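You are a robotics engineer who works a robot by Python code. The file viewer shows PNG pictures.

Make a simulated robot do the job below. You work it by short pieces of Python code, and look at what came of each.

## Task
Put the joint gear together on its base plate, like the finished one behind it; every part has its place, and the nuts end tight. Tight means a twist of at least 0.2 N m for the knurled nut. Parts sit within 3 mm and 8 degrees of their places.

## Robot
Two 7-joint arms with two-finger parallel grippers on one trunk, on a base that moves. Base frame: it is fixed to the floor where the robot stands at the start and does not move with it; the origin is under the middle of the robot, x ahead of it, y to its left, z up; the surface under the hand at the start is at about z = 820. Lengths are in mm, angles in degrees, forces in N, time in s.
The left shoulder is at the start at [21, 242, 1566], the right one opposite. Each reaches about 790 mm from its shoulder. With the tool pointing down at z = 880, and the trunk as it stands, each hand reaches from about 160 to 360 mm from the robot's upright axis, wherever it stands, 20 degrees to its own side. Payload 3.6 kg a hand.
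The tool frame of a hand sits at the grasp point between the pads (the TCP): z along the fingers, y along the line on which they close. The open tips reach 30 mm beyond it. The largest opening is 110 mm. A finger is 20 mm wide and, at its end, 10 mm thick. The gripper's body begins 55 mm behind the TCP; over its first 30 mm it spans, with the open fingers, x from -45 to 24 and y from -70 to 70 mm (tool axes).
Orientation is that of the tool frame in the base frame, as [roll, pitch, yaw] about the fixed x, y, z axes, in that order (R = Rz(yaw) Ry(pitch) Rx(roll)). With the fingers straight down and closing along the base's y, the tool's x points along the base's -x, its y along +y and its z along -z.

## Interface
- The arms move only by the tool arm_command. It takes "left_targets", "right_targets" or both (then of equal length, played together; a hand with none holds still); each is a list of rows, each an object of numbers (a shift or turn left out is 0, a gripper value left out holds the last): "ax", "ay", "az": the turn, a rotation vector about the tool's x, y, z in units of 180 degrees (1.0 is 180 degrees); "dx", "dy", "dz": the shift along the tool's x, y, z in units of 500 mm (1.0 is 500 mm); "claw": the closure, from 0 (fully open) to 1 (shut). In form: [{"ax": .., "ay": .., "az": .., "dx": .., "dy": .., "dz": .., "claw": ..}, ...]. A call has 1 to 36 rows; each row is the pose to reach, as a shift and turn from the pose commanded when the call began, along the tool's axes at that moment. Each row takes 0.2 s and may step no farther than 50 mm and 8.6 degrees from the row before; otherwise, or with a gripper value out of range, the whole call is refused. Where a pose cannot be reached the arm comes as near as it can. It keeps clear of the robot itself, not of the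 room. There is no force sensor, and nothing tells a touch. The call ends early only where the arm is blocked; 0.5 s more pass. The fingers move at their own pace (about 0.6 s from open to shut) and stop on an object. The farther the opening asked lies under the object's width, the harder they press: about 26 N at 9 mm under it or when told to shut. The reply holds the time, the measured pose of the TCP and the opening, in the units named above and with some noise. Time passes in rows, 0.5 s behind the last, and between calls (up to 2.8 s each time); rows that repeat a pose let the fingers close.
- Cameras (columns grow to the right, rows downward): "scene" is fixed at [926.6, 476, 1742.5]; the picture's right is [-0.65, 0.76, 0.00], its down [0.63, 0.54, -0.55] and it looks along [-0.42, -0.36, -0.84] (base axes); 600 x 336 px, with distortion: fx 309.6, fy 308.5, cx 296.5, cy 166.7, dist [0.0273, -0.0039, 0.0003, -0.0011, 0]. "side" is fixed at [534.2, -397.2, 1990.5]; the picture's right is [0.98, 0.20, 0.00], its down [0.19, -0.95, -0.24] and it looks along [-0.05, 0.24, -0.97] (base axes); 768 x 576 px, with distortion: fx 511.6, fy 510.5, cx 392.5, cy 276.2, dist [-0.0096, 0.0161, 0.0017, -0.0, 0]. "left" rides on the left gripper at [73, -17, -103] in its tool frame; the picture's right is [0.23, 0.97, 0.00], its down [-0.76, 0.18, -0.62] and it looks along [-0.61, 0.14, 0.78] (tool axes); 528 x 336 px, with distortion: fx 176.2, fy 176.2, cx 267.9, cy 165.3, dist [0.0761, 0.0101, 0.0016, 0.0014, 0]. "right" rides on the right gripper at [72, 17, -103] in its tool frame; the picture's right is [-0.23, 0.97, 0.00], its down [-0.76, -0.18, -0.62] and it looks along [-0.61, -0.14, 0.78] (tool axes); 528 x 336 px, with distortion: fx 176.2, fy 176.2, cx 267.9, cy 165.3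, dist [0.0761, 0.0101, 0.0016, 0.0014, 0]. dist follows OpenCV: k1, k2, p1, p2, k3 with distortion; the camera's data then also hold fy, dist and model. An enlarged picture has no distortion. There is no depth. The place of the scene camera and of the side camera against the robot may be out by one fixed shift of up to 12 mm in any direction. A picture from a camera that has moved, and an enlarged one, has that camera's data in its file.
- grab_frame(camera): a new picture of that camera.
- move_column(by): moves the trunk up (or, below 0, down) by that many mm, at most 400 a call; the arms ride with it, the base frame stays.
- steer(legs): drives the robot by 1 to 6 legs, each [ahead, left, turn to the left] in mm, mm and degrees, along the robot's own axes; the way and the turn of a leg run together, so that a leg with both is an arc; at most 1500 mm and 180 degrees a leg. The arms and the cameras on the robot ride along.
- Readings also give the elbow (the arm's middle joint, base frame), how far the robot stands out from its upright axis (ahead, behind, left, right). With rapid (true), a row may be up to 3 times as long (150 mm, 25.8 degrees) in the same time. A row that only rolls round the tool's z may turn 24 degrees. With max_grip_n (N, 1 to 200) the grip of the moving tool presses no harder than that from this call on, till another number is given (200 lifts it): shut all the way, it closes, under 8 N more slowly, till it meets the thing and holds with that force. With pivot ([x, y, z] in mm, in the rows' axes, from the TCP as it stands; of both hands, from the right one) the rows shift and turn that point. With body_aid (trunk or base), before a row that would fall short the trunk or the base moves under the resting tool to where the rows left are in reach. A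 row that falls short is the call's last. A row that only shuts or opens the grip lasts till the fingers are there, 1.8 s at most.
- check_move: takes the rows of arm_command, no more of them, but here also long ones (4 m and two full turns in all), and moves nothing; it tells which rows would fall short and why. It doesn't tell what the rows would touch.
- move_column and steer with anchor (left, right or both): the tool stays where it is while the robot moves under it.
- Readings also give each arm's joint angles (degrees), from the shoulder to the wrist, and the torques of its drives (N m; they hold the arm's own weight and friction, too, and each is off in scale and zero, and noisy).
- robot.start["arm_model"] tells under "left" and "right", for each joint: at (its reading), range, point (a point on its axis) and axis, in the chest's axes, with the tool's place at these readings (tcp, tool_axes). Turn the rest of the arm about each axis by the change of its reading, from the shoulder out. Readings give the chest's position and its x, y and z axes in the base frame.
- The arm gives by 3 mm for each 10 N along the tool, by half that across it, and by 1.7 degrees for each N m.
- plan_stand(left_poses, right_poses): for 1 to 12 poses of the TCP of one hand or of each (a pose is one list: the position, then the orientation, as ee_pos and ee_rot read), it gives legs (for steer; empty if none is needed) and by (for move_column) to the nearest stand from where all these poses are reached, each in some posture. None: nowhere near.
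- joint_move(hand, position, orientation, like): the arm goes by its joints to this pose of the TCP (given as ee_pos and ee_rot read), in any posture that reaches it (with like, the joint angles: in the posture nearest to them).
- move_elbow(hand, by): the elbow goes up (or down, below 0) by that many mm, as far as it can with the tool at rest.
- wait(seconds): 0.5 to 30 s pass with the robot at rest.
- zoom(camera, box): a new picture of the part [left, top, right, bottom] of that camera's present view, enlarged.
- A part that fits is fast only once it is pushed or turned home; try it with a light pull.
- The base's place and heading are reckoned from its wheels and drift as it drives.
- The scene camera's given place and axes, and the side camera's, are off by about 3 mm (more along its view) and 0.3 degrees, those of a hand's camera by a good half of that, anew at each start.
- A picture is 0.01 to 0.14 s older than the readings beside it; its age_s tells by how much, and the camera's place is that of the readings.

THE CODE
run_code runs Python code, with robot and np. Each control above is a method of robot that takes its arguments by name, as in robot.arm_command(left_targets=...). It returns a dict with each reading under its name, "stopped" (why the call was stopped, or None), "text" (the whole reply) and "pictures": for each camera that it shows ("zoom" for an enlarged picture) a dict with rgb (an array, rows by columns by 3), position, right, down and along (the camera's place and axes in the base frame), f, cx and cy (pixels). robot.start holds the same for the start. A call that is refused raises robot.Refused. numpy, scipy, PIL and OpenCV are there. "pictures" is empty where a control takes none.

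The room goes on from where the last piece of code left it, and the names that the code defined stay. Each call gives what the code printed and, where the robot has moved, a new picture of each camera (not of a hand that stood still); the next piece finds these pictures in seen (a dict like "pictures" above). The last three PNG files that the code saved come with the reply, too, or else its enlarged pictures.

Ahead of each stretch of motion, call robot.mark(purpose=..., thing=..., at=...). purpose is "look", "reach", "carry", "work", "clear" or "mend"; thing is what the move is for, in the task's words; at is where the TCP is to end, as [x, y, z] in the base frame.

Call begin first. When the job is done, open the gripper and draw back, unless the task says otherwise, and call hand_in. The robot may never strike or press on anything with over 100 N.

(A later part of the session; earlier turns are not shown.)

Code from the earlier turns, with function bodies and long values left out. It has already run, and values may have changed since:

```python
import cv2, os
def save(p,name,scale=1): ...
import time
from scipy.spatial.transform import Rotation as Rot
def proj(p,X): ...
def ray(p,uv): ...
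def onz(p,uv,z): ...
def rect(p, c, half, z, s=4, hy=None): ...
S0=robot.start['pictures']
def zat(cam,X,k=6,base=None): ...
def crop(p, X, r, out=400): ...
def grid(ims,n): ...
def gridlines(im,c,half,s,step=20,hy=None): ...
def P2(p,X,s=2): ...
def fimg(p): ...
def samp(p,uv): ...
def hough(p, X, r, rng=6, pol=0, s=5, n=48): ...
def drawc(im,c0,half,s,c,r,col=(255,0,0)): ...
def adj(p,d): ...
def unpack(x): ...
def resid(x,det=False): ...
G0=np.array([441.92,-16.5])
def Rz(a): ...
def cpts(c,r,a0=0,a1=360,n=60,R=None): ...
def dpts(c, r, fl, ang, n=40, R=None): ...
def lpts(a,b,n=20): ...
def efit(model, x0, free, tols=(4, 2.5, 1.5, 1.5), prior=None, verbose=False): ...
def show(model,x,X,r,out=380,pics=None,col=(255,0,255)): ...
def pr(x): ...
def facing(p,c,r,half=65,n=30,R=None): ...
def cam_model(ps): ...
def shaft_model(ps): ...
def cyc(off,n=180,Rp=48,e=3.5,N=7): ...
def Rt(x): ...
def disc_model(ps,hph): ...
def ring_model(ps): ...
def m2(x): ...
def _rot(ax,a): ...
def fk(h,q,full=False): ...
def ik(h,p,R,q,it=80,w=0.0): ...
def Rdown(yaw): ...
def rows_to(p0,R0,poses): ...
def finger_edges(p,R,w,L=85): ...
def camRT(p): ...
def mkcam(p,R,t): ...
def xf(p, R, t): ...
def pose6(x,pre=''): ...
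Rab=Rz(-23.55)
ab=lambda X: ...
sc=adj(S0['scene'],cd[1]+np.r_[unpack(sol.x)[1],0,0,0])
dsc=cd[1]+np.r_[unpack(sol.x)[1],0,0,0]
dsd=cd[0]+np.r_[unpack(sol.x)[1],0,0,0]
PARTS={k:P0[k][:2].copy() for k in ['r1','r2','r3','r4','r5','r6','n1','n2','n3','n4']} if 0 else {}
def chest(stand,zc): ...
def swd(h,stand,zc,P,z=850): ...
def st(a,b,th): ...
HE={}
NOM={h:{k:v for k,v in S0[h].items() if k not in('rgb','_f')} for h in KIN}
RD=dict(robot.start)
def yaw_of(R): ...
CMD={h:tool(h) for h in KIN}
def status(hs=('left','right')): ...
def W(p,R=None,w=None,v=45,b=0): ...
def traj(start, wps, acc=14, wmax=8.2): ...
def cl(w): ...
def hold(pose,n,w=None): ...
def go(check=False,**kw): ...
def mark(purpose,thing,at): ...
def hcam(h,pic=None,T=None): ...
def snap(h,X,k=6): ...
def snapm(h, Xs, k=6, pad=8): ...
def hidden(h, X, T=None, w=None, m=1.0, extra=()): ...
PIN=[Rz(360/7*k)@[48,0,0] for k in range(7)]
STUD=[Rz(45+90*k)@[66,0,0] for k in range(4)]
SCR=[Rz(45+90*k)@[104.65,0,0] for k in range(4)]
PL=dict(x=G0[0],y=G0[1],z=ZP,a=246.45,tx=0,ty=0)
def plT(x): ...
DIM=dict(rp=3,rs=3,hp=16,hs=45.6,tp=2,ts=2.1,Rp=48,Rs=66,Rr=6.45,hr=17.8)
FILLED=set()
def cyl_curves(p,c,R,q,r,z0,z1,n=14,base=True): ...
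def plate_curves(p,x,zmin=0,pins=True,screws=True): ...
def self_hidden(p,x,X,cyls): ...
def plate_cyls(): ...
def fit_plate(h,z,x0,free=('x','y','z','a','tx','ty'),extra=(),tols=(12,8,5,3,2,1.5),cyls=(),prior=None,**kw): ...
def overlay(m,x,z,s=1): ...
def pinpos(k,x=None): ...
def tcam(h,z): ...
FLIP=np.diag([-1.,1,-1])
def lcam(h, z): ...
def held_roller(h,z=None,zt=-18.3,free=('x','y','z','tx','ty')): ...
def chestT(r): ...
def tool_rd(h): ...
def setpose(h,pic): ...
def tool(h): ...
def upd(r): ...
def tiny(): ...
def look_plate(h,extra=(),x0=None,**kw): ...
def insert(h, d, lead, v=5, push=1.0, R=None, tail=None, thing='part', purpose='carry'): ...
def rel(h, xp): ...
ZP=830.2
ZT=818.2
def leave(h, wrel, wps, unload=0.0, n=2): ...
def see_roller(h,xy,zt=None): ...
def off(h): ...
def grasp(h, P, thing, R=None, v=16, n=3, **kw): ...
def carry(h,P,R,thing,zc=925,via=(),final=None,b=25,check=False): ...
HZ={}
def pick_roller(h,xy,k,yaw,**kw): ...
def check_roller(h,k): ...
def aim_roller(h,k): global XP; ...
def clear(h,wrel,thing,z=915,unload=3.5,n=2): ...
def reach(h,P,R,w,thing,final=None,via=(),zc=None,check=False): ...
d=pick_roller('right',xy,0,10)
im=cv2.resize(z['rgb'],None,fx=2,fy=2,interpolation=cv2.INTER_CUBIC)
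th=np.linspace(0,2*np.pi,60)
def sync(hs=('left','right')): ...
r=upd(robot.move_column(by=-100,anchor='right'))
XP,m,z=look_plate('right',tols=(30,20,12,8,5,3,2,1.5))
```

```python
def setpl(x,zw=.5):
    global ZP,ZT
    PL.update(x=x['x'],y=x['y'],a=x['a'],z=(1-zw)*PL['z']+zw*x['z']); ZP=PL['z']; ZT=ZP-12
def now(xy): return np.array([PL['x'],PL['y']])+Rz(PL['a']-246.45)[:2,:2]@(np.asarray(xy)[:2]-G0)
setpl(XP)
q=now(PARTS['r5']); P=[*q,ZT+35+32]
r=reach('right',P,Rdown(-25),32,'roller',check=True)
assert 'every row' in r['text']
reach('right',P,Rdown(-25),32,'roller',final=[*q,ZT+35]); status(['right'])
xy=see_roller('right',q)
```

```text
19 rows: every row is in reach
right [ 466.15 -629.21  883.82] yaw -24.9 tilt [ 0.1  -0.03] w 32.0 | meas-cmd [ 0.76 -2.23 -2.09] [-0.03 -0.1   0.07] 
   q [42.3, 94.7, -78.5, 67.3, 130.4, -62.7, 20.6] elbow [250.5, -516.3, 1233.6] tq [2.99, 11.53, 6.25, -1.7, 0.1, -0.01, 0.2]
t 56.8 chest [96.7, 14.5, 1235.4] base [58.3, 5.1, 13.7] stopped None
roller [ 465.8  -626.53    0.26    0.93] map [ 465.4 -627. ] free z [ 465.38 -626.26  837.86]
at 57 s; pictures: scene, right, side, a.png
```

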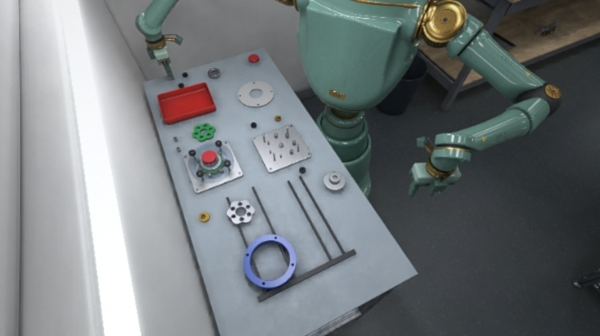

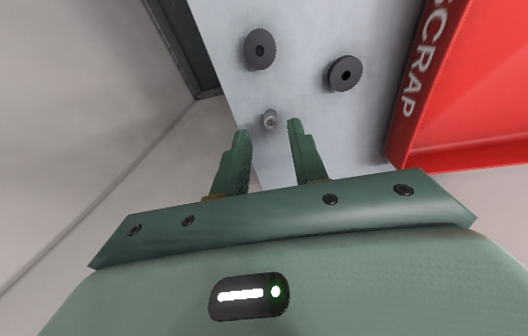

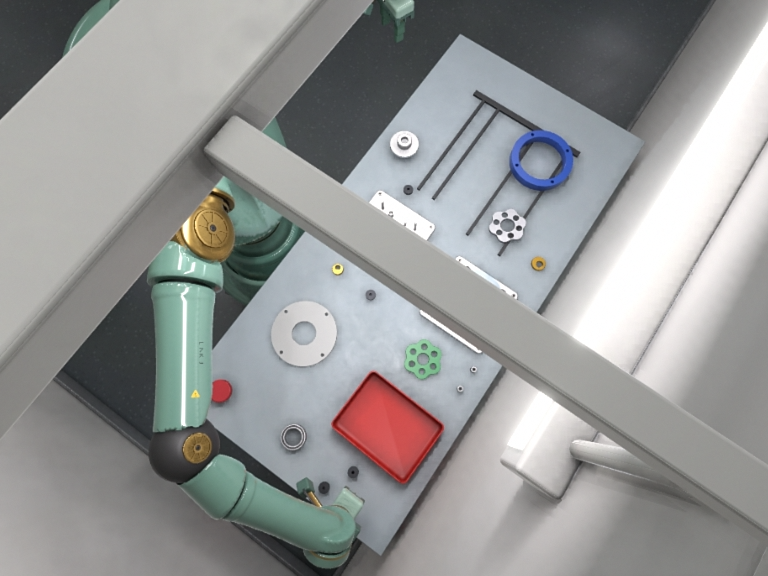

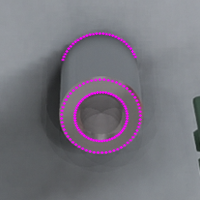

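```python
d=pick_roller('right',xy,1,73); status(['right'])
```

```text
grip 11.7 at [ 465.11 -625.5   855.95]
{'x': 440.2, 'y': -19.25, 'z': 831.05, 'a': 245.72, 'tx': -0.15, 'ty': -0.13, '_e': 0.33, '_n': 0.85}
expected z -19.24 held [  0.83  -0.53 -22.19  20.02   0.28] shift [ -1.25   0.77 -15.89]
right [462.44 -63.5  887.23] yaw 73.1 tilt [0.2  0.09] w 11.7 | meas-cmd [-0.83 -0.91 -2.68] [ 0.09 -0.2   0.08] 
   q [57.0, 41.9, -74.3, 117.7, 96.3, -112.9, 48.6] elbow [410.1, -349.6, 1080.2] tq [10.96, 0.08, 7.8, 4.2, 0.11, 0.02, 0.15]
t 62.8 chest [96.3, 16.6, 1234.1] base [58.3, 5.1, 13.7] stopped None
at 63 s; pictures: scene, right, side, a.png
```

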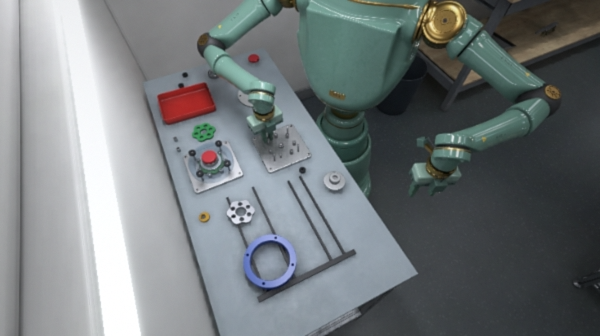

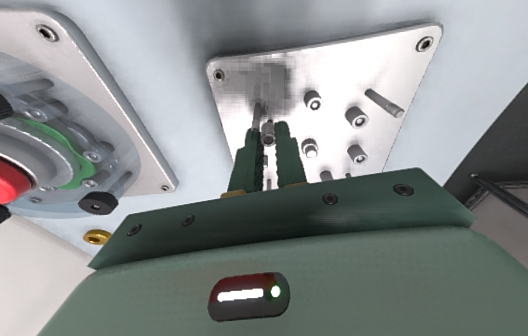

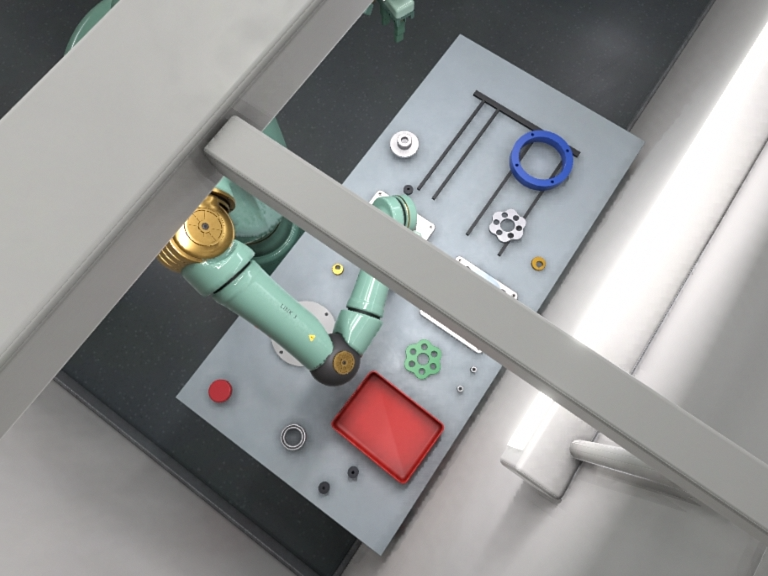

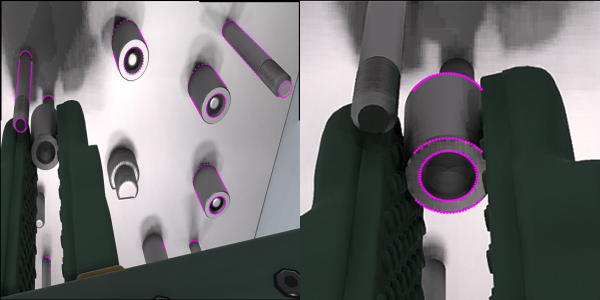

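```python
p,R=tool('right'); z=snap('right',p+R@[0,0,26]); ims=[]
for free,zt in [(('x','y','z','h'),-19),(('x','y','z','tx','ty'),-19),(('x','y','ty','tx'),-18.5),(('x','y','h','ri','Rt'),-19)]:
    xr,mr=held_roller('right',z,free=free,zt=zt); pr(xr); ims+=show(mr,xr,[0,0,-28],14,380)
ims[3]=crop(mr(xr)[0][0],[0,0,-28],14,380); ims[3]=np.clip((ims[3]/255.)**.6*255,0,255).astype(np.uint8)
save(grid(ims,4),'a.png')
```

```text
{'x': 0.87, 'y': -0.54, 'z': -22.25, 'tx': 0.0, 'ty': 0.0, 'ri': 4.08, 'Rt': 6.12, 'R': 6.45, 'h': 20.05, '_e': 0.27, '_n': 1.0}
{'x': -0.84, 'y': -0.13, 'z': -19.29, 'tx': 0.15, 'ty': 3.44, 'ri': 4.08, 'Rt': 6.12, 'R': 6.45, 'h': 17.4, '_e': 0.23, '_n': 0.99}
{'x': -1.27, 'y': -0.04, 'z': -18.5, 'tx': 0.19, 'ty': 3.17, 'ri': 4.08, 'Rt': 6.12, 'R': 6.45, 'h': 17.4, '_e': 0.26, '_n': 0.99}
{'x': -1.01, 'y': -0.11, 'z': -19.0, 'tx': 0.0, 'ty': 0.0, 'ri': 3.97, 'Rt': 5.96, 'R': 6.45, 'h': 19.17, '_e': 0.27, '_n': 0.99}
at 63 s; pictures: a.png
```

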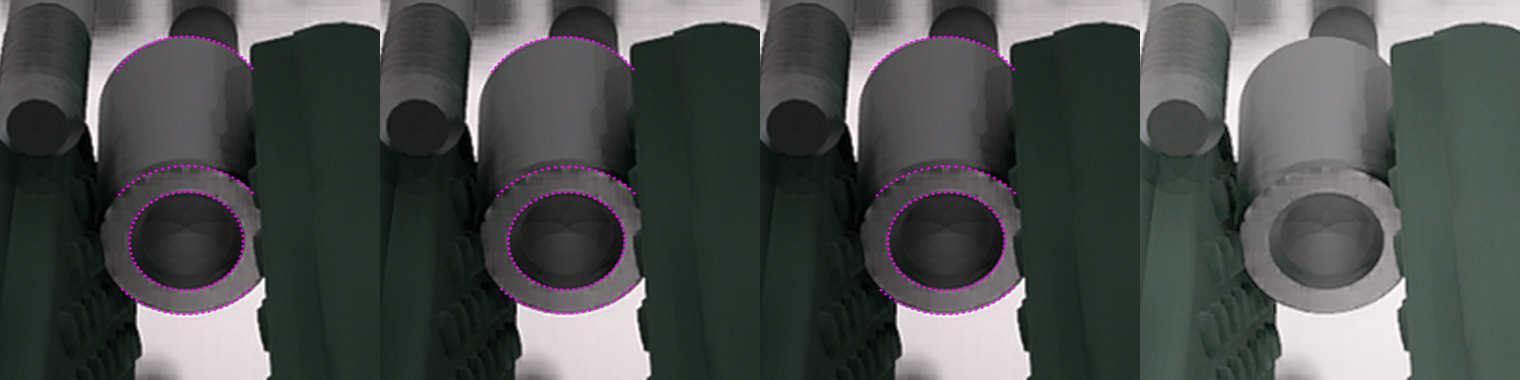

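```python
def held_roller(h,z=None,zt=-18.3,free=('x','y','z','ty')):
    p,R=tool(h); z=z or snap(h,p+R@[0,0,26]); zl=lcam(h,z); yc=zl['position']; a=np.degrees(np.arctan2(yc[1],yc[0]))
    def m(x):
        c=np.array([x['x'],x['y'],x['z']]);R=Rt(x)
        return [(zl,cpts(c,x['ri'],R=R)),(zl,cpts(c,x['Rt'],a-50,a+50,24,R)),(zl,cpts(c,x['Rt'],a+130,a+230,24,R)),(zl,cpts(c-R[:,2]*x['h'],x['R'],a-55,a+55,30,R))]
    c=hough(zl,[0,0,zt],4.1,3)
    x0=dict(x=c[0],y=c[1],z=zt,tx=0,ty=0,ri=4.08,Rt=6.12,R=6.45,h=17.8)
    x=efit(m,x0,['x','y'],(4,2)); x=efit(m,x,list(free),(9,6,4,2.5,1.5),prior=dict(z=.25) if 'z' in free else None)
    return x,m
def plan_place(h,pl,Rl,target,Rtarget=None,level=True,xp=None):
    # pl,Rl: a point and the axes of the held part in the level tool frame. Returns the shift of the TCP and the new commanded rotation
    p,R=tool(h); Pw=p+R@FLIP@pl; Rw=R@FLIP@Rl
    up=plT(xp)[1][:,2] if xp else np.array([0,0,1.]); up=(up+[0,0,1])/np.linalg.norm(up+[0,0,1])
    dR=Rot.from_rotvec(np.cross(Rw[:,2],up)).as_matrix() if level else np.eye(3)
    if Rtarget is not None:
        e=(dR@Rw)[:,0]; dR=Rz(Rtarget-np.degrees(np.arctan2(e[1],e[0])))@dR
    d=np.asarray(target)-dR@(Pw-p)-p
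    return d,dR@CMD[h][1],np.degrees(Rot.from_matrix(dR).as_rotvec())
def aim_roller(h,k):
    global XP
    XP,m,z=look_plate(h,extra=[(0,0,16,36,6.5)])
    xr,mr=held_roller(h,zt=HZ[h]); Rl=Rt(xr); pl=np.array([xr['x'],xr['y'],xr['z']])-17.8*Rl[:,2]
    d,R,rv=plan_place(h,pl,Rl,pinpos(k,XP),level=abs(xr['ty'])>1,xp=XP)
    pr(XP); print('expected z',round(HZ[h],2),'held',np.round([xr[q] for q in('x','y','z','ty','_e')],2),'shift',d,'turn',rv)
    save(grid([cv2.resize(overlay(m,XP,z),(300,300),interpolation=cv2.INTER_AREA),show(mr,xr,[0,0,-28],22,300)[0]],2),'a.png')
    return d,R
def check_roller(h,k):
    XP,m,z=look_plate(h,extra=[(0,0,16,36,6.5)])
    xr,mr=held_roller(h,zt=HZ[h])
    p,R=tool(h); c,Rp=plT(XP); top=Rp.T@(p+R@FLIP@np.array([xr['x'],xr['y'],xr['z']])-c)-PIN[k]
    print('roller top against pin base',top,'ty',round(xr['ty'],1),'TCP',rel(h,XP)-PIN[k],'fit',round(XP['_e'],2),round(xr['_e'],2))
    save(show(mr,xr,[0,0,-26],18,260)[0],'a.png'); return top
d,R=aim_roller('right',1)
assert np.hypot(d[0],d[1])<4 and -22<d[2]<-17
insert('right',d,2.0,push=3.5,R=R,thing='roller'); status(['right']); top=check_roller('right',1)
```

```text
{'x': 440.2, 'y': -19.23, 'z': 831.04, 'a': 245.73, 'tx': -0.14, 'ty': -0.14, '_e': 0.35, '_n': 0.86}
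expected z -19.24 held [ -0.68  -0.17 -19.55   2.82   0.2 ] shift [ -0.62   1.38 -18.68] turn [ 2.54 -0.69  0.  ]
right [462.57 -62.46 869.33] yaw 73.0 tilt [0.54 2.65] w 11.7 | meas-cmd [-0.09 -1.25  1.6 ] [0.11 0.15 0.05] 
   q [51.6, 41.6, -71.7, 115.9, 90.0, -108.4, 43.5] elbow [394.4, -353.4, 1063.6] tq [10.51, -0.21, 7.65, 3.07, -0.46, 0.22, 0.12]
t 64.5 chest [94.5, 15.8, 1236.5] base [58.3, 5.1, 13.7] stopped None
roller top against pin base [-0.63 -0.03 17.85] ty 2.9 TCP [-0.56 -0.07 37.12] fit 0.27 0.22
at 65 s; pictures: scene, right, side, a.png
```

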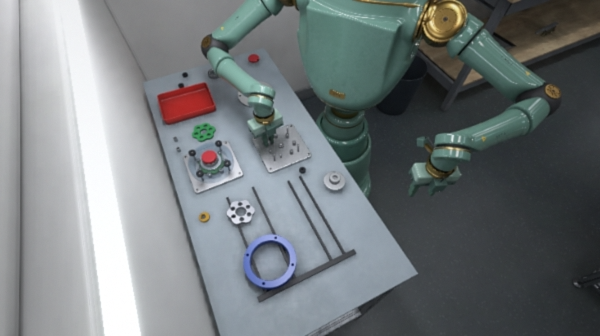

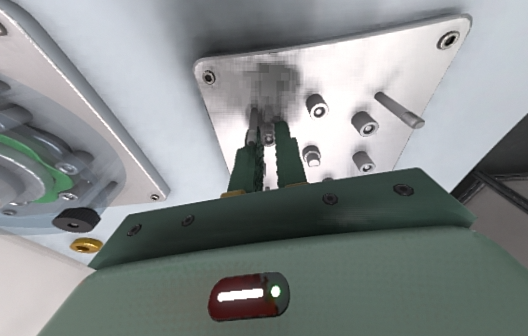

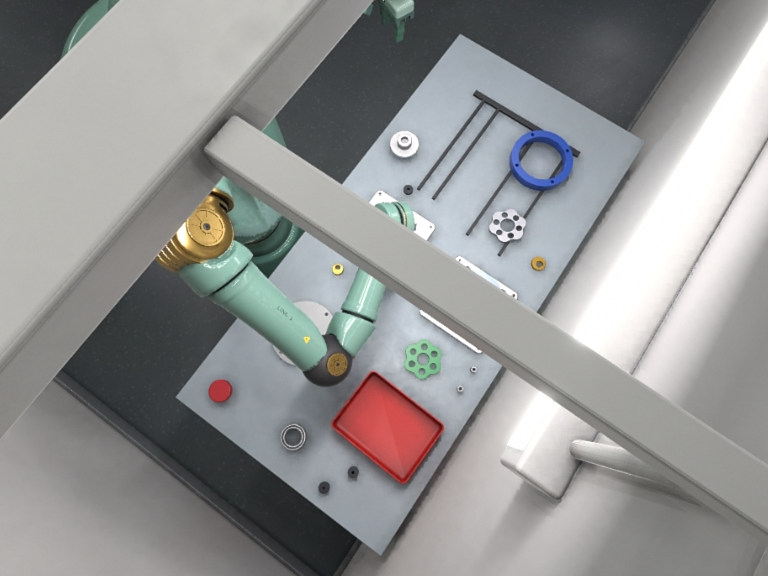

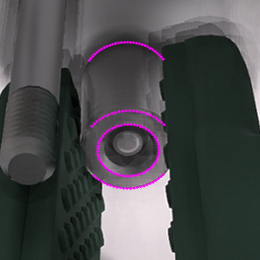

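```python
FILLED.add(1)
def see_roller(h,xy,zt=None):
    zt=zt or ZT+17.8
    z=snap(h,[*xy,zt-6]); c=hough(z,[*xy,zt],4.1,7)
    def m(x): return [(z,cpts([x['x'],x['y'],x['z']],4.08)),(z,facing(z,np.array([x['x'],x['y'],x['z']-17.8]),6.45,70)),(z,cpts([x['x'],x['y'],x['z']],6.12))]
    x=efit(m,dict(x=c[0],y=c[1],z=zt),['x','y'],(4,2,1.5)); x2=efit(m,x,['x','y','z'],(2,1.5))
    print('roller',np.round([x['x'],x['y'],x['z'],x['_e'],x['_n']],2),'map',np.round(xy,1),'free z',np.round([x2['x'],x2['y'],x2['z']],2))
    save(show(m,x,[x['x'],x['y'],zt-6],16,200)[0],'a.png'); return np.array([.3*x[k]+.7*x2[k] for k in 'xyz'])
def pick_roller(h,P,k,yaw,**kw):
    grasp(h,[P[0],P[1],P[2]+16.7],'roller'); assert 10.5<RD[h+'_gripper_width']<13.5
    HZ[h]=-16.7
    tg=pinpos(k); carry(h,[tg[0],tg[1],ZP+34.5+17+9],Rdown(yaw),'roller',final=[tg[0],tg[1],ZP+34.5],**kw)
    return aim_roller(h,k)
p,R=CMD['right']; mark('clear','roller',[p[0],p[1],925])
go(right=leave('right',23,[W([p[0],p[1]+1.5,925],Rdown(73),v=30)],unload=3))
q=now(PARTS['r4']); P=[*q,ZT+35+32]
r=reach('right',P,Rdown(-22),32,'roller',check=True); assert 'every row' in r['text']
reach('right',P,Rdown(-22),32,'roller',final=[*q,ZT+35]); status(['right'])
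P=see_roller('right',q)
```

```text
16 rows: every row is in reach
right [ 667.36 -343.    885.45] yaw -21.8 tilt [-0.09 -0.06] w 31.8 | meas-cmd [-0.8   0.17 -0.46] [-0.06  0.09  0.22] 
   q [60.6, 56.1, -61.6, 65.9, 102.7, -96.7, 71.2] elbow [392.3, -412.3, 1133.2] tq [13.1, 4.74, 7.45, 2.48, 0.11, 0.02, 0.19]
t 69.8 chest [96.7, 16.7, 1236.0] base [58.3, 5.1, 13.7] stopped None
roller [ 667.43 -343.27  836.71    0.18    0.99] map [ 668.2 -343.2] free z [ 667.38 -343.23  836.85]
at 70 s; pictures: scene, right, side, a.png
```

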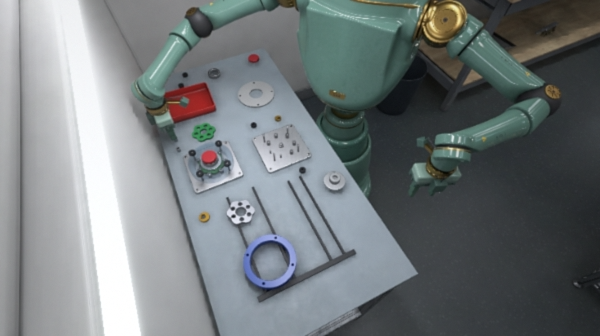

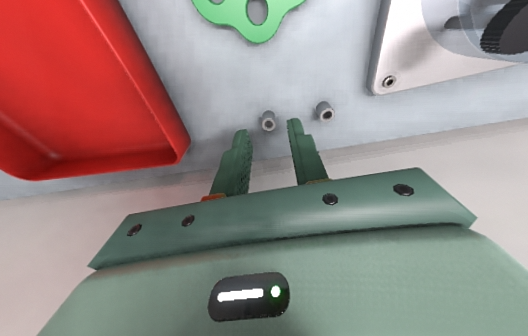

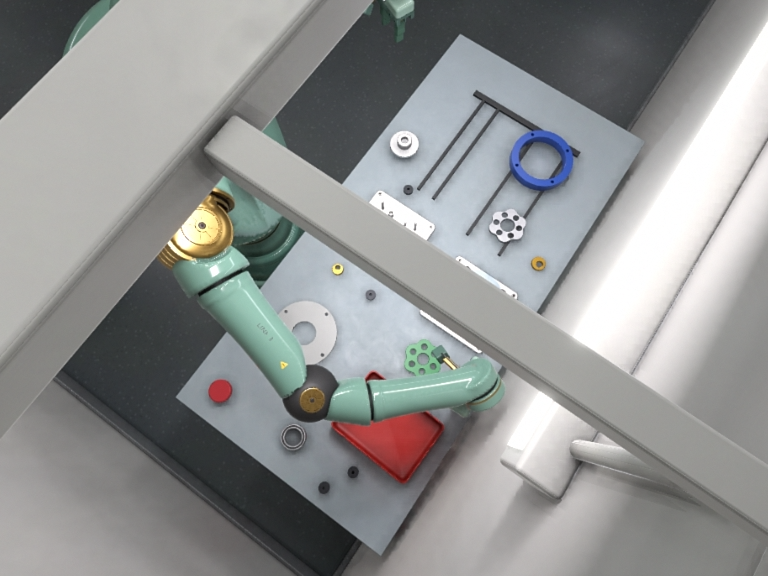

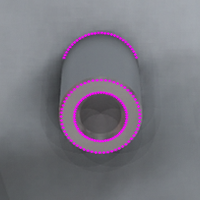

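```python
d,R=pick_roller('right',P,2,20); status(['right'])
assert np.hypot(d[0],d[1])<4 and -30<d[2]<-21
insert('right',d,4,push=3.5,R=R,thing='roller'); status(['right']); top=check_roller('right',2)
```

```text
grip 12.1 at [ 667.65 -343.04  851.28]
{'x': 440.02, 'y': -19.94, 'z': 831.25, 'a': 246.2, 'tx': -0.4, 'ty': 1.98, '_e': 0.59, '_n': 0.37}
expected z -16.7 held [  0.22  -0.36 -15.51   0.52   0.28] shift [  1.71  -0.87 -26.62] turn [0. 0. 0.]
right [485.31 -27.84 889.61] yaw 20.0 tilt [-0.14 -0.05] w 12.1 | meas-cmd [-2.91  1.39 -1.8 ] [-0.05  0.14 -0.02] 
   q [62.3, 34.9, -77.5, 108.6, 98.0, -111.4, 100.3] elbow [432.4, -311.3, 1087.3] tq [13.33, -0.53, 8.42, 3.22, 0.26, 0.0, 0.13]
t 75.2 chest [96.7, 16.9, 1236.0] base [58.3, 5.1, 13.7] stopped None
right [487.23 -29.55 862.25] yaw 19.8 tilt [-0.2   0.05] w 12.1 | meas-cmd [-2.71  0.55  0.96] [ 0.04  0.2  -0.16] 
   q [58.9, 34.4, -77.4, 105.5, 93.1, -107.8, 96.2] elbow [424.3, -310.5, 1073.1] tq [10.29, -0.26, 6.31, 1.68, -0.44, -0.27, 0.13]
t 77.0 chest [95.3, 17.1, 1235.7] base [58.3, 5.1, 13.7] stopped None
roller top against pin base [-0.15  1.08 16.56] ty 0.7 TCP [-0.18  0.51 32.33] fit 0.49 0.4
at 77 s; pictures: scene, right, side, a.png
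```

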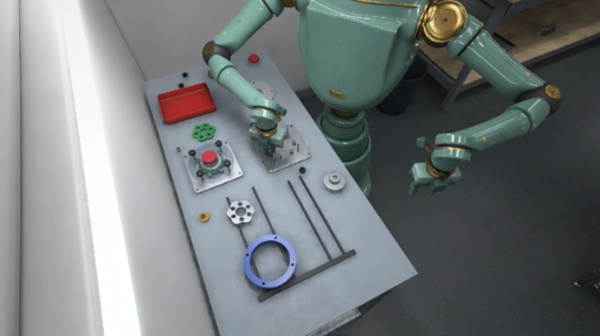

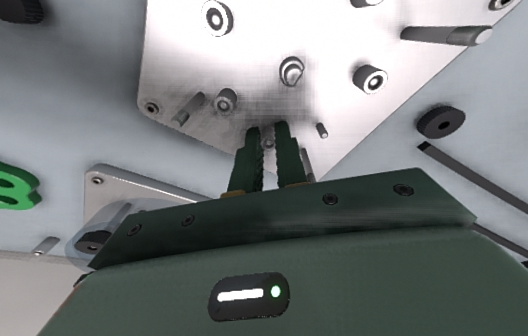

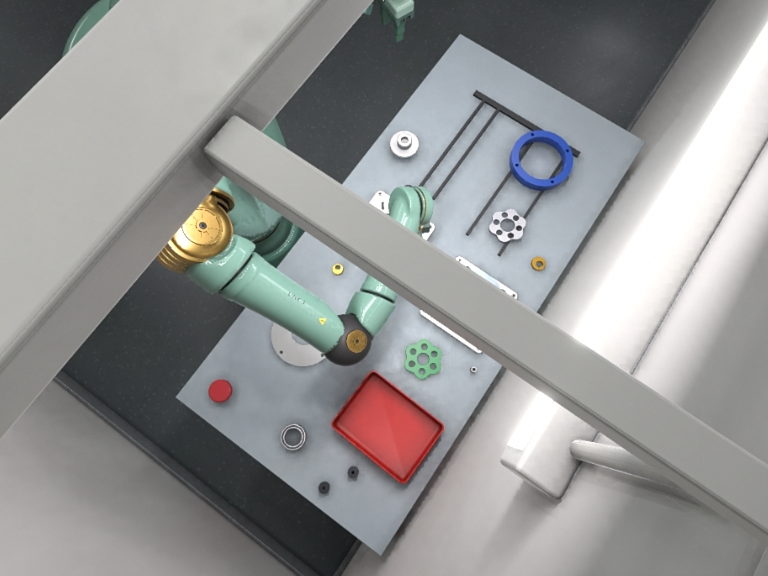

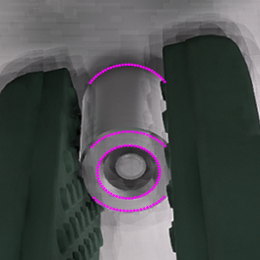

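```python
def grads(p,sig):
    key='_g%g'%sig
    if key not in p:
        f=cv2.GaussianBlur(np.ascontiguousarray(p['rgb']).astype(np.float32).mean(-1),(0,0),sig)
        p[key]=(cv2.Sobel(f,cv2.CV_32F,1,0)/8,cv2.Sobel(f,cv2.CV_32F,0,1)/8)
    return p[key]
def coarse(model,x0,rng,step,keys=('x','y'),sig=1.6):
    # grid search by oriented edge strength, with the projections linearised
    cur=model(x0); grids=np.stack(np.meshgrid(*[np.arange(-r,r+1e-6,s) for r,s in zip(rng,step)],indexing='ij'),-1).reshape(-1,len(keys))
    J=[]
    for k in keys:
        y=dict(x0); y[k]+=1; J.append(model(y))
    sc=np.zeros(len(grids)); tot=0
    for i,c in enumerate(cur):
        p=c[0]; uv=proj(p,c[1]); t=np.gradient(uv,axis=0); t/=np.linalg.norm(t,axis=1,keepdims=True)+1e-9
        w=c[3] if len(c)>3 and c[3] is not None else np.ones(len(uv))
        D=np.stack([proj(p,j[i][1])-uv for j in J]); U=(uv[None]+np.einsum('gk,knd->gnd',grids,D)).astype(np.float32)
        gx,gy=grads(p,sig); s=np.zeros(U.shape[:2],np.float32)
        for a in range(0,len(U),30000):
            u=U[a:a+30000]; s[a:a+30000]=abs(cv2.remap(gx,u[...,0],u[...,1],cv2.INTER_LINEAR)*-t[:,1]+cv2.remap(gy,u[...,0],u[...,1],cv2.INTER_LINEAR)*t[:,0])
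        sc+=(np.sqrt(np.minimum(s,15))*w).sum(1); tot+=w.sum()
    b=grids[sc.argmax()]; x=dict(x0)
    for k,v in zip(keys,b): x[k]+=v
    x['_s']=sc.max()/tot; return x
DIM.update(hb=2.9,rb=4.3,Rb=104.65,L=85.0,r1=8,f1=5.2,r2=5.5,f2=3.5,h1=9,h2=18,sa=180.)
SHAFT=[2]
def plate_curves(p,x,zmin=0,pins=True,screws=True,edges=False):
    D=dict(DIM); D.update({k:x[k] for k in DIM if k in x}); c,R=plT(x); out=[]; wt=[]
    def add(cs,w): out.extend(cs); wt.extend([w]*len(cs))
    if pins:
        for k in range(7):
            q=PIN[k]
            if k in FILLED:
                add([c+cpts(q+[0,0,D['hr']],4.08,n=24)@R.T],.3); add([c+cpts(q+[0,0,D['hp']],D['tp'],n=20)@R.T],.7)
            else:
                add(cyl_curves(p,c,R,q,D['rp'],1.5,D['hp']-2),1); add([c+cpts(q+[0,0,D['hp']],D['tp'],n=18)@R.T],1)
    for k in range(4):
        q=STUD[k]
        if zmin<30: add(cyl_curves(p,c,R,q,D['rs'],zmin+1.5,33,24 if zmin==0 else 8,base=zmin==0),1)
        if k not in NUTTED: add([c+cpts(q+[0,0,D['hs']],D['ts'],n=24)@R.T],1)
        if screws:
            q=SCR[k]*D['Rb']/104.65; C=R.T@(p['position']-c)-q; a=np.degrees(np.arctan2(C[1],C[0]))
            add([c+cpts(q+[0,0,.2],D['rb'],a-70,a+70,20)@R.T,c+cpts(q+[0,0,D['hb']],D['rb']-.2,a+110,a+250,20)@R.T],1)
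    return out,wt
NUTTED=set(); EXTRA_CYL=[]
def hidden(h,X,T=None,w=None,m=1.0,extra=()):
    p,R=T or tool(h); w=RD[h+'_gripper_width'] if w is None else w
    Xt=(np.asarray(X,float)-p)@R; c=HE[h][1]; hid=np.zeros(len(Xt),bool)
    for z in np.arange(-60,31,1.5):
        t=(z-c[2])/(Xt[:,2]-c[2]); Q=c+(Xt-c)*t[:,None]; ok=t<0.995; ay=abs(Q[:,1])
        hid|=ok&(abs(Q[:,0])<10+m)&(ay>w/2-m)&(ay<w/2+(10 if z>9 else 15.5)+m)
        if z<-40: hid|=ok&(abs(Q[:,0])<14+m)&(ay>w/2-m)&(ay<w/2+20+m)
    t=(-55-c[2])/(Xt[:,2]-c[2]); Q=c+(Xt-c)*t[:,None]; hid|=(Q[:,0]<23+m*.3)&(abs(Q[:,1])<64)
    for (x,y,z0,z1,r) in extra:
        for z in np.linspace(z0,z1,8):
            t=(z-c[2])/(Xt[:,2]-c[2]); Q=c+(Xt-c)*t[:,None]; hid|=(t<.995)&(np.hypot(Q[:,0]-x,Q[:,1]-y)<r+m)
    return hid
def fit_plate(h,z,x0,free=('x','y','z','a','tx','ty'),extra=(),rng=(5,5,3,1),cyls=(),**kw):
    def build(xx):
        cv,wt=plate_curves(z,xx,**kw); allp=np.concatenate(cv); n=np.cumsum([len(c) for c in cv])[:-1]; uv=proj(z,allp); H_,W_=z['rgb'].shape[:2]
        hid=hidden(h,allp,extra=extra,m=1.5)|self_hidden(z,xx,allp,plate_cyls()+list(cyls)+EXTRA_CYL)|(samp(z,uv).sum(-1)<2)|(uv[:,0]<4)|(uv[:,1]<4)|(uv[:,0]>W_-5)|(uv[:,1]>H_-5)|((allp-z['position'])@z['along']<20)
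        mk=np.split((~hid).astype(float),n); keep=[i for i,k in enumerate(mk) if k.sum()>2]
        def m(x):
            cv,_=plate_curves(z,x,**kw); return [(z,cv[i],0,mk[i]*wt[i]) for i in keep]
        return m
    x=dict(x0)
    if rng:
        x.update(tx=0,ty=0); x=coarse(build(x),x,rng,(.5,.5,1,.5),('x','y','z','a'),sig=2.2); x=coarse(build(x),x,(.8,.8,1,.4),(.2,.2,.33,.2),('x','y','z','a'),sig=1.3)
    m=build(x); x=efit(m,x,list(free),(3,2,1.5,1.5),prior=dict(tx=.05,ty=.05))
    return x,m
def look_plate(h,extra=(),x0=None,k=5,**kw):
    c,Rp=plT(x0 or PL)
    Xs=np.array([c+Rp@(s+[0,0,hh]) for s in PIN for hh in(0,18)]+[c+Rp@(s+[0,0,hh]) for s in STUD for hh in(0,46)]+[c+Rp@s for s in SCR])
    hc=hcam(h); uv=proj(hc,Xs); ok=(uv[:,0]>0)&(uv[:,0]<528)&(uv[:,1]>-20)&(uv[:,1]<205)&((Xs-hc['position'])@hc['along']>30)
    z=snapm(h,Xs[ok],k=k,pad=12)
    x,m=fit_plate(h,z,dict(x0 or PL),extra=extra,**kw); return x,m,z
FILLED.add(2)
t0=time.time(); XP,m,z=look_plate('right',extra=[(0,0,16,36,6.5)],screws=False); pr(XP); print(time.time()-t0)
x2=dict(XP); x2.update({k:DIM[k] for k in('hb','rb','Rb')}); x2,m=fit_plate('right',z,x2,free=('hb','rb','Rb','tx','ty'),rng=None,extra=[(0,0,16,36,6.5)]); pr(x2)
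save(overlay(m,x2,z,1400/z['rgb'].shape[1]),'a.png')
```

```text
{'x': 439.28, 'y': -20.35, 'z': 830.13, 'a': 245.98, 'tx': -0.01, 'ty': -0.0, '_s': 3.11, '_e': 0.21, '_n': 0.69}
17.513729095458984
{'x': 439.28, 'y': -20.35, 'z': 830.13, 'a': 245.98, 'tx': 0.01, 'ty': -0.0, '_s': 3.11, '_e': 0.18, '_n': 0.73, 'hb': 2.72, 'rb': 4.21, 'Rb': 104.59}
at 77 s; pictures: a.png
```

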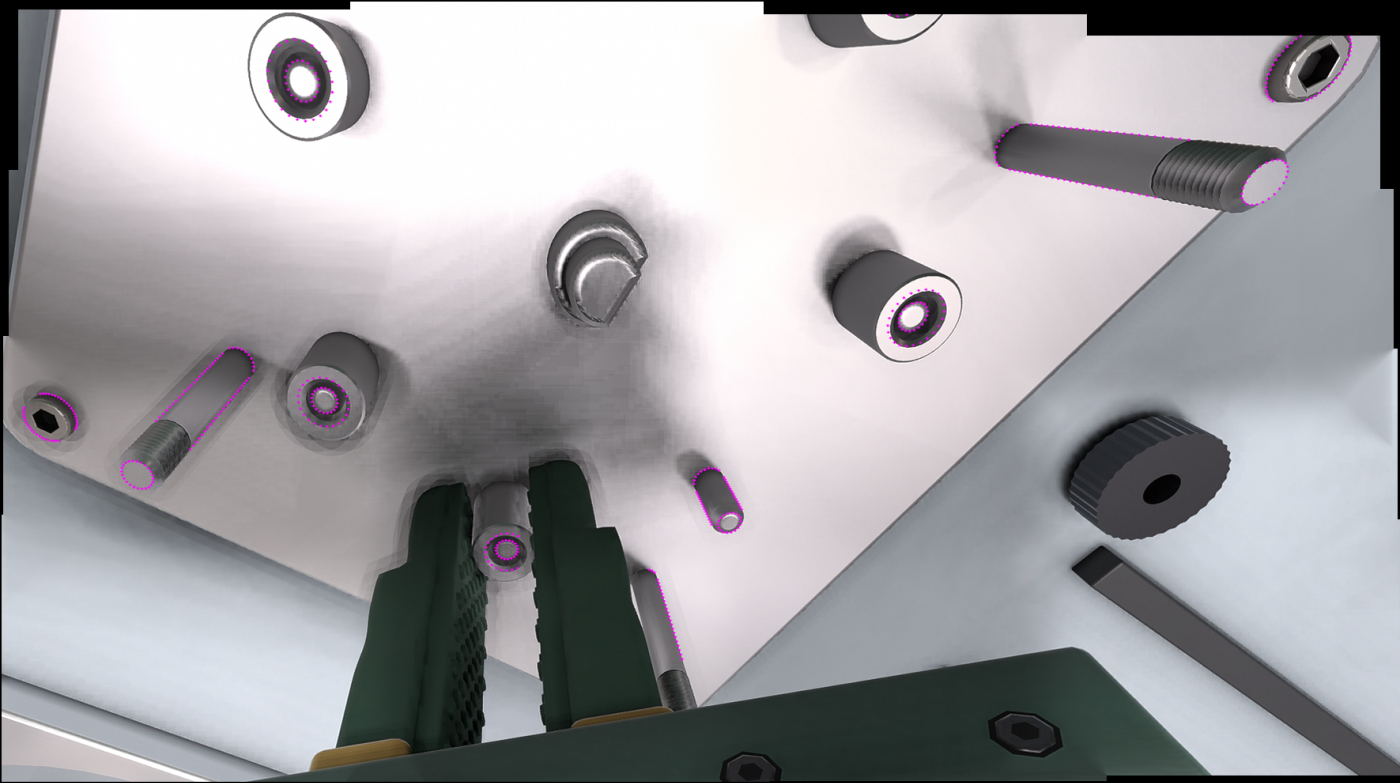

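```python
DIM.update(hb=2.72,rb=4.21,Rb=104.6); setpl(XP); PL.update(x=440.3,y=-19.8,a=245.97)
c,Rp=plT(XP); zs=snap('right',c+[0,0,10]); zs=xf(zs,Rp.T,-Rp.T@c); print(zs['position'])
ims=[]
for zz in (0,9,18):
    im=rect(zs,[0,0],11,zz,16)
    for rr in (5,6,8): drawc(im,[0,0],11,16,[0,0],rr,(255,0,255))
    ims.append(im)
save(grid(ims,3),'b.png')
clear('right',24,'roller',z=925)
q=now(PARTS['r3']); P=[*q,ZT+35+32]
r=reach('right',P,Rdown(-22),32,'roller',check=True); assert 'every row' in r['text']
reach('right',P,Rdown(-22),32,'roller',final=[*q,ZT+35]); status(['right'])
P=see_roller('right',q)
```

```text
[ 26.47 -13.87 133.56]
12 rows: every row is in reach
right [ 687.5  -299.56  882.96] yaw -22.2 tilt [-0.23 -0.13] w 31.7 | meas-cmd [-2.26 -3.29 -2.56] [-0.13  0.23 -0.19] 
   q [63.6, 48.7, -62.1, 61.1, 100.8, -98.7, 74.6] elbow [416.0, -377.7, 1126.6] tq [14.37, 3.39, 7.04, 2.77, 0.13, 0.02, 0.21]
t 81.6 chest [95.8, 16.8, 1235.3] base [58.3, 5.1, 13.7] stopped None
roller [ 689.7  -297.57  836.32    0.17    0.97] map [ 689.8 -296.3] free z [ 689.67 -297.55  836.4 ]
at 82 s; pictures: scene, right, side, b.png, a.png
```

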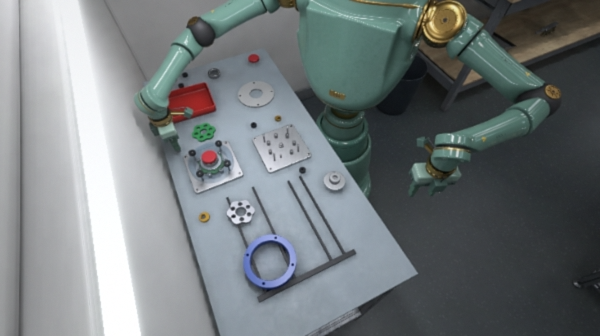

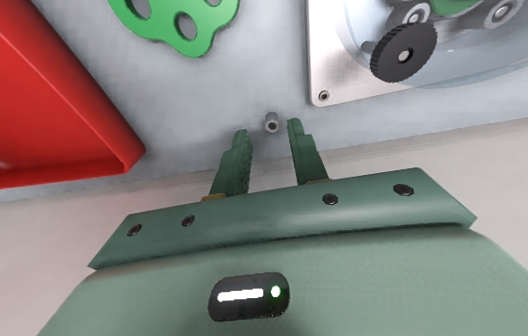

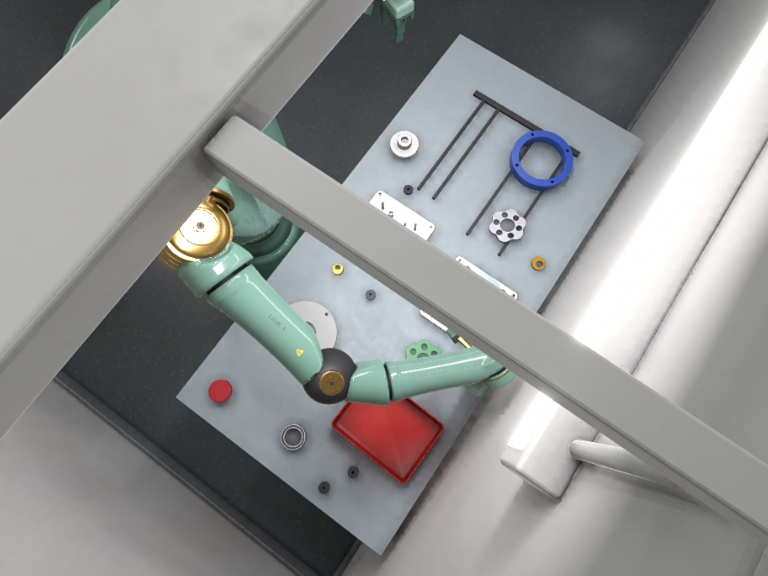

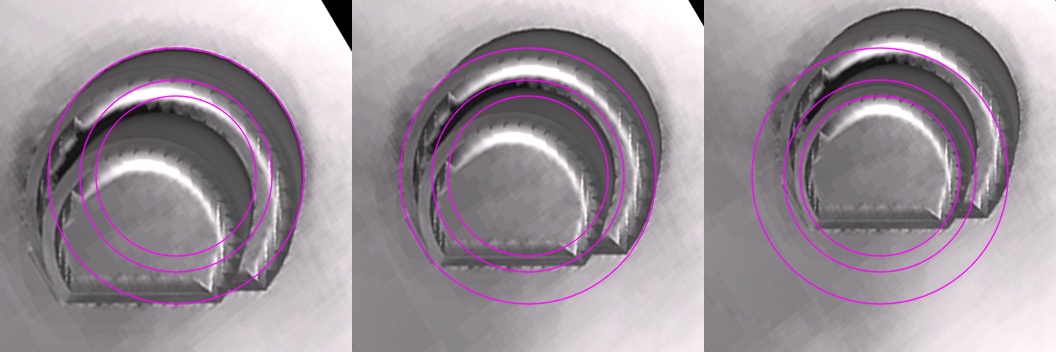

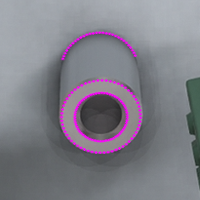

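```python
d,R=pick_roller('right',P,3,15,zc=935); status(['right'])
assert np.hypot(d[0],d[1])<5 and -30<d[2]<-21 and XP['_e']<.3
insert('right',d,4,push=3.5,R=R,thing='roller'); status(['right']); top=check_roller('right',3)
```

```text
grip 12.0 at [ 692.14 -294.36  854.11]
{'x': 441.2, 'y': -20.19, 'z': 830.81, 'a': 245.99, 'tx': 0.04, 'ty': -0.02, '_s': 3.26, '_e': 0.22, '_n': 0.69}
expected z -16.7 held [ -1.96  -0.07 -17.21  -0.63   0.3 ] shift [  3.7   -0.01 -23.29] turn [0. 0. 0.]
right [475.78  11.45 889.14] yaw 14.9 tilt [ 0.04 -0.13] w 12.0 | meas-cmd [-1.15  0.23 -1.88] [-0.13 -0.04 -0.1 ] 
   q [63.2, 28.2, -79.2, 105.8, 97.8, -112.9, 109.9] elbow [439.6, -273.5, 1082.5] tq [12.66, -1.55, 8.02, 3.81, 0.17, -0.01, 0.13]
t 87.0 chest [97.3, 15.3, 1236.2] base [58.3, 5.1, 13.7] stopped None
right [479.08  11.74 866.6 ] yaw 15.1 tilt [-0.07 -0.05] w 12.0 | meas-cmd [-1.56  0.53  2.37] [-0.05  0.07  0.09] 
   q [60.5, 27.6, -78.9, 102.4, 93.8, -110.0, 105.8] elbow [429.9, -274.7, 1071.6] tq [11.26, -0.87, 6.17, 1.97, -0.39, -0.38, 0.11]
t 88.6 chest [93.6, 15.8, 1236.6] base [58.2, 5.1, 13.7] stopped None
roller top against pin base [ 0.11  0.01 18.69] ty -0.5 TCP [-1.23  1.53 35.79] fit 0.26 0.28
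at 89 s; pictures: scene, right, side, a.png
```

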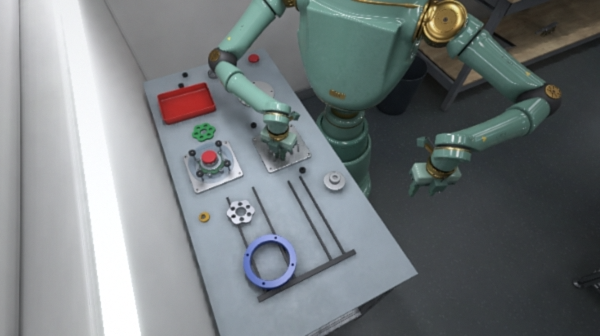

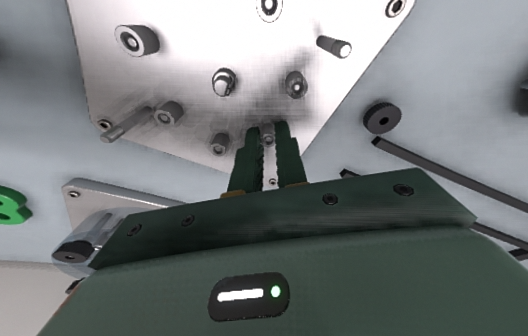

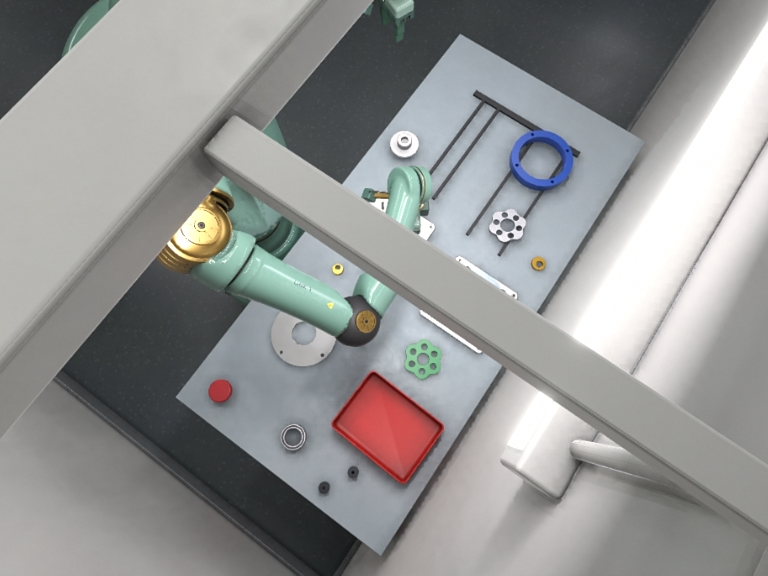

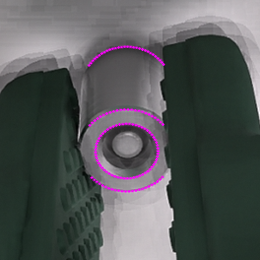

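```python
FILLED.add(3)
def box_clear(P,xr,yr):
    dx=np.maximum(np.maximum(xr[0]-P[:,0],P[:,0]-xr[1]),0); dy=np.maximum(np.maximum(yr[0]-P[:,1],P[:,1]-yr[1]),0); return np.hypot(dx,dy)
prof=cyc(7.2,720)
for name,cx,ph in [('silver',3.5,30),('green',-3.5,0)]:
    pts=prof@Rz(ph).T+[cx,0,0]; res=[]
    for ang in np.arange(0,180,2.):   # closing direction in the plate frame
        Rg=Rz(ang-90); Q=pts@Rg; ro=np.array(PIN)@Rg; stq=np.array(STUD)@Rg; c=np.array([cx,0,0])@Rg
        for o in np.arange(-16,16.1,1):
            x0=c[0]+o; k=abs(Q[:,0]-x0)<10
            i1=np.where(k&(Q[:,1]>0))[0]; i1=i1[Q[i1,1].argmax()]; i2=np.where(k&(Q[:,1]<0))[0]; i2=i2[Q[i2,1].argmin()]
            if abs(Q[i1,0]-Q[i2,0])>1 or abs(Q[i1,0]-x0)>8.5: continue
            cl_=min(min((box_clear(ro,(x0-10,x0+10),yr)-7).min(),(box_clear(stq,(x0-10,x0+10),yr2)-3).min()) for yr,yr2 in [((Q[i1,1]-1,Q[i1,1]+15),(Q[i1,1],Q[i1,1]+20)),((Q[i2,1]-15,Q[i2,1]+1),(Q[i2,1]-20,Q[i2,1]))])
            res.append((round(cl_,1),ang,o,round(Q[i1,0]-c[0],1),round(Q[i1,1]-Q[i2,1],1)))
    print(name,[tuple(map(float,r)) for r in sorted(res,reverse=True)[:8]])
def chest_at(a,b,th,z=1236,fw=34,pitch=6.3):
    x,y,hd=st(a,b,th); return np.array([x,y,z])+Rz(hd)@[fw,0,0],Rz(hd)@Rot.from_euler('y',pitch,degrees=True).as_matrix()
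print(RD['chest axes'])
def follow(h,ch,q,poses):
    c,Rc=ch; out=[]
    for p,R,_ in poses:
        q,e=ik(h,Rc.T@(p-c),Rc.T@R,q); out.append(np.r_[q,e])
    return np.array(out)
ch=chest_at(63,122,-26); qL=np.array(RD['left_joint angles']); pf,Rf=fk('left',qL); s0=(ch[0]+ch[1]@pf,ch[1]@Rf); print(s0[0],yaw_of(s0[1]))
for yw in (-23.5,-70,-100,-125):
    T1=traj(s0,[W([*PARTS['camO'],850],Rdown(yw))]); Q=follow('left',ch,qL,T1)
    T2=traj(T1[-1][:2],[W([*PARTS['camO'],925]),W([*G0,925],Rdown(yw+114.3)),W([*G0,862])]); Q2=follow('left',ch,Q[-1,:7],T2)
    print(yw,Q[-1].round(),Q2[-1].round())
z=adj(robot.zoom(camera='side',box=[620,0,748,140])['pictures']['zoom'],dsd)
im=rect(xf(z,Rab.T,np.zeros(3)),[830,1700],60,80,3,200); save(gridlines(np.clip((im/255.)**.6*255,0,255).astype(np.uint8),[830,1700],60,3,10,200)[:,:400],'a.png')
```

```text
silver [(4.1, 90.0, 7.0, 0.0, 88.6), (3.2, 90.0, 8.0, 0.0, 88.6), (3.2, 90.0, 6.0, 0.0, 88.6), (2.2, 90.0, 5.0, 0.0, 88.6), (1.2, 90.0, 4.0, 0.0, 88.6), (0.2, 90.0, 3.0, 0.0, 88.6), (0.1, 120.0, -13.0, -14.1, 81.2), (0.1, 60.0, -13.0, -14.1, 81.2)]
green [(3.2, 90.0, 13.0, 14.1, 81.2), (2.6, 90.0, 14.0, 14.1, 81.2), (2.2, 90.0, 12.0, 14.1, 81.2), (1.7, 90.0, 15.0, 14.1, 81.2), (1.2, 90.0, 11.0, 14.1, 81.2), (0.7, 90.0, 16.0, 14.1, 81.2), (0.2, 90.0, 10.0, 14.1, 81.2), (-0.8, 90.0, 9.0, 14.1, 81.2)]
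[[0.9662, 0.2351, -0.1062], [-0.2364, 0.9716, -0.0003], [0.1031, 0.0254, 0.9943]]
[642.65  28.71 960.02] -19.36367819578619
-23.5 [ 56.  44. -48.  53.  91. -98.  57.   0.] [  94.   54. -134.  110.  121.  -40.  171.  124.]
-70 [  55.   44.  -46.   53.   90. -100.   10.    0.] [  80.   57. -112.  121.   93.  -66.  169.   66.]
-100 [  55.   43.  -44.   53.   89. -100.  -20.    0.] [  11.   31.  -33.  130.   90. -147.  171.    4.]
-125 [  54.   43.  -43.   53.   89. -101.  -45.    0.] [  43.   49.  -71.  130.   86. -113.  150.    0.]
at 89 s; pictures: a.png
```

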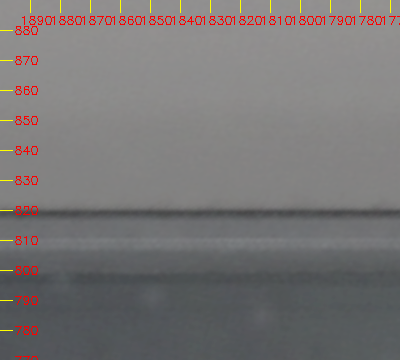

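```python
p,R=tool('left'); 
zl=lcam('left',S0['left']|{}) if 0 else None
pic=robot.zoom(camera='left',box=[60,130,500,300])['pictures']['zoom']
tz=tcam('left',dict(NOM['left'],rgb=S0['left']['rgb']))
for uv in [(127,172),(420,211),(80,228),(447,268),(213,202)]:
    d_=ray(tz,uv); print(uv,[(zz,(tz['position']+d_*(zz-tz['position'][2])/d_[2])[:2].round(1)) for zz in(-55,-60,-70)], 'x=24:',(tz['position']+d_*(24-tz['position'][0])/d_[0]).round(1))
z=adj(zat('scene',p+[0,0,70],4.5),dsc)
def boxe(x0,x1,y0,y1,z0,z1):
    V=lambda a,b,c:p+R@[a,b,c]; out=[]
    for a in(x0,x1):
        for b in(y0,y1): out.append(lpts(V(a,b,z0),V(a,b,z1),10))
    for c in(z0,z1):
        for a in(x0,x1): out.append(lpts(V(a,y0,c),V(a,y1,c),30))
        for b in(y0,y1): out.append(lpts(V(x0,b,c),V(x1,b,c),12))
    return out
ims=show(lambda x:[(z,e) for e in boxe(-24,24,-62,62,-55,-110)],{},p+[0,0,70],100,560)
save(ims[0],'a.png')
```

```text
(127, 172) [(-55, array([ 22.7, -54.7])), (-60, array([ 28. , -50.7])), (-70, array([ 38.7, -42.8]))] x=24: [ 24.  -53.7 -56.2]
(420, 211) [(-55, array([27.2, 55.7])), (-60, array([32.1, 47.9])), (-70, array([41.8, 32.4]))] x=24: [ 24.   60.7 -51.7]
(80, 228) [(-55, array([-15.2, -79.3])), (-60, array([ -5.8, -72.7])), (-70, array([ 13. , -59.6]))] x=24: [ 24.  -51.9 -75.9]
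(447, 268) [(-55, array([-11.1, 101.1])), (-60, array([-2.1, 88.5])), (-70, array([15.8, 63.3]))] x=24: [ 24.   51.7 -74.6]
(213, 202) [(-55, array([ 12.5, -26.4])), (-60, array([ 18.9, -25.5])), (-70, array([ 31.8, -23.6]))] x=24: [ 24.  -24.7 -63.9]
at 89 s; pictures: a.png
```

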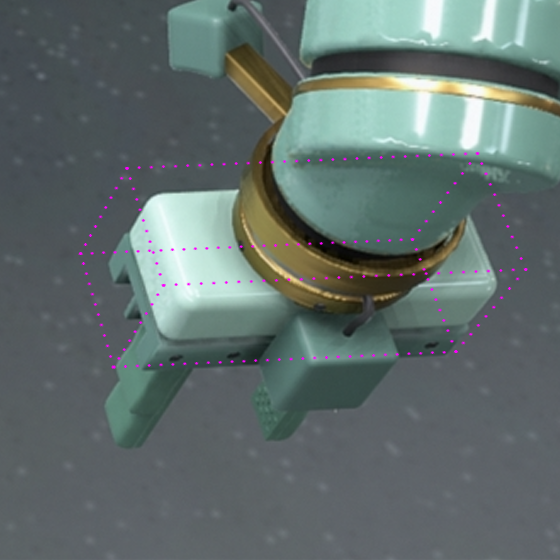

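```python
clear('right',24,'roller',z=945)
mark('reach','lower cam',[*now(PARTS['camO']),ZT+32])
r=upd(robot.steer(legs=[[18,92,-63.5]])); print(r['text'][:300] if r['stopped'] else 'steer ok')
sync(); status(); tiny()
```

```text
steer ok
left [641.22  20.93 960.53] yaw -19.6 tilt [ 0.01 -0.16] w 47.7 | meas-cmd [-0.29 -0.23 -0.33] [0. 0. 0.] 
   q [49.8, 71.3, -51.7, 115.1, 110.1, -109.1, 104.3] elbow [607.4, 309.6, 1158.4] tq [10.42, 7.64, 5.38, 2.6, -0.12, 0.34, 0.1]
right [ 295.51 -292.65  943.75] yaw -48.5 tilt [-0.05  0.19] w 23.8 | meas-cmd [-0.85 -0.57 -0.67] [0. 0. 0.] 
   q [70.6, 28.9, -78.3, 108.7, 108.4, -117.9, 114.8] elbow [27.0, -393.5, 1113.7] tq [13.92, -2.46, 7.87, 2.78, 0.22, -0.1, 0.2]
t 93.5 chest [127.1, 55.2, 1236.1] base [101.6, 85.5, -49.9] stopped None
at 94 s; pictures: scene, right, left, side
```

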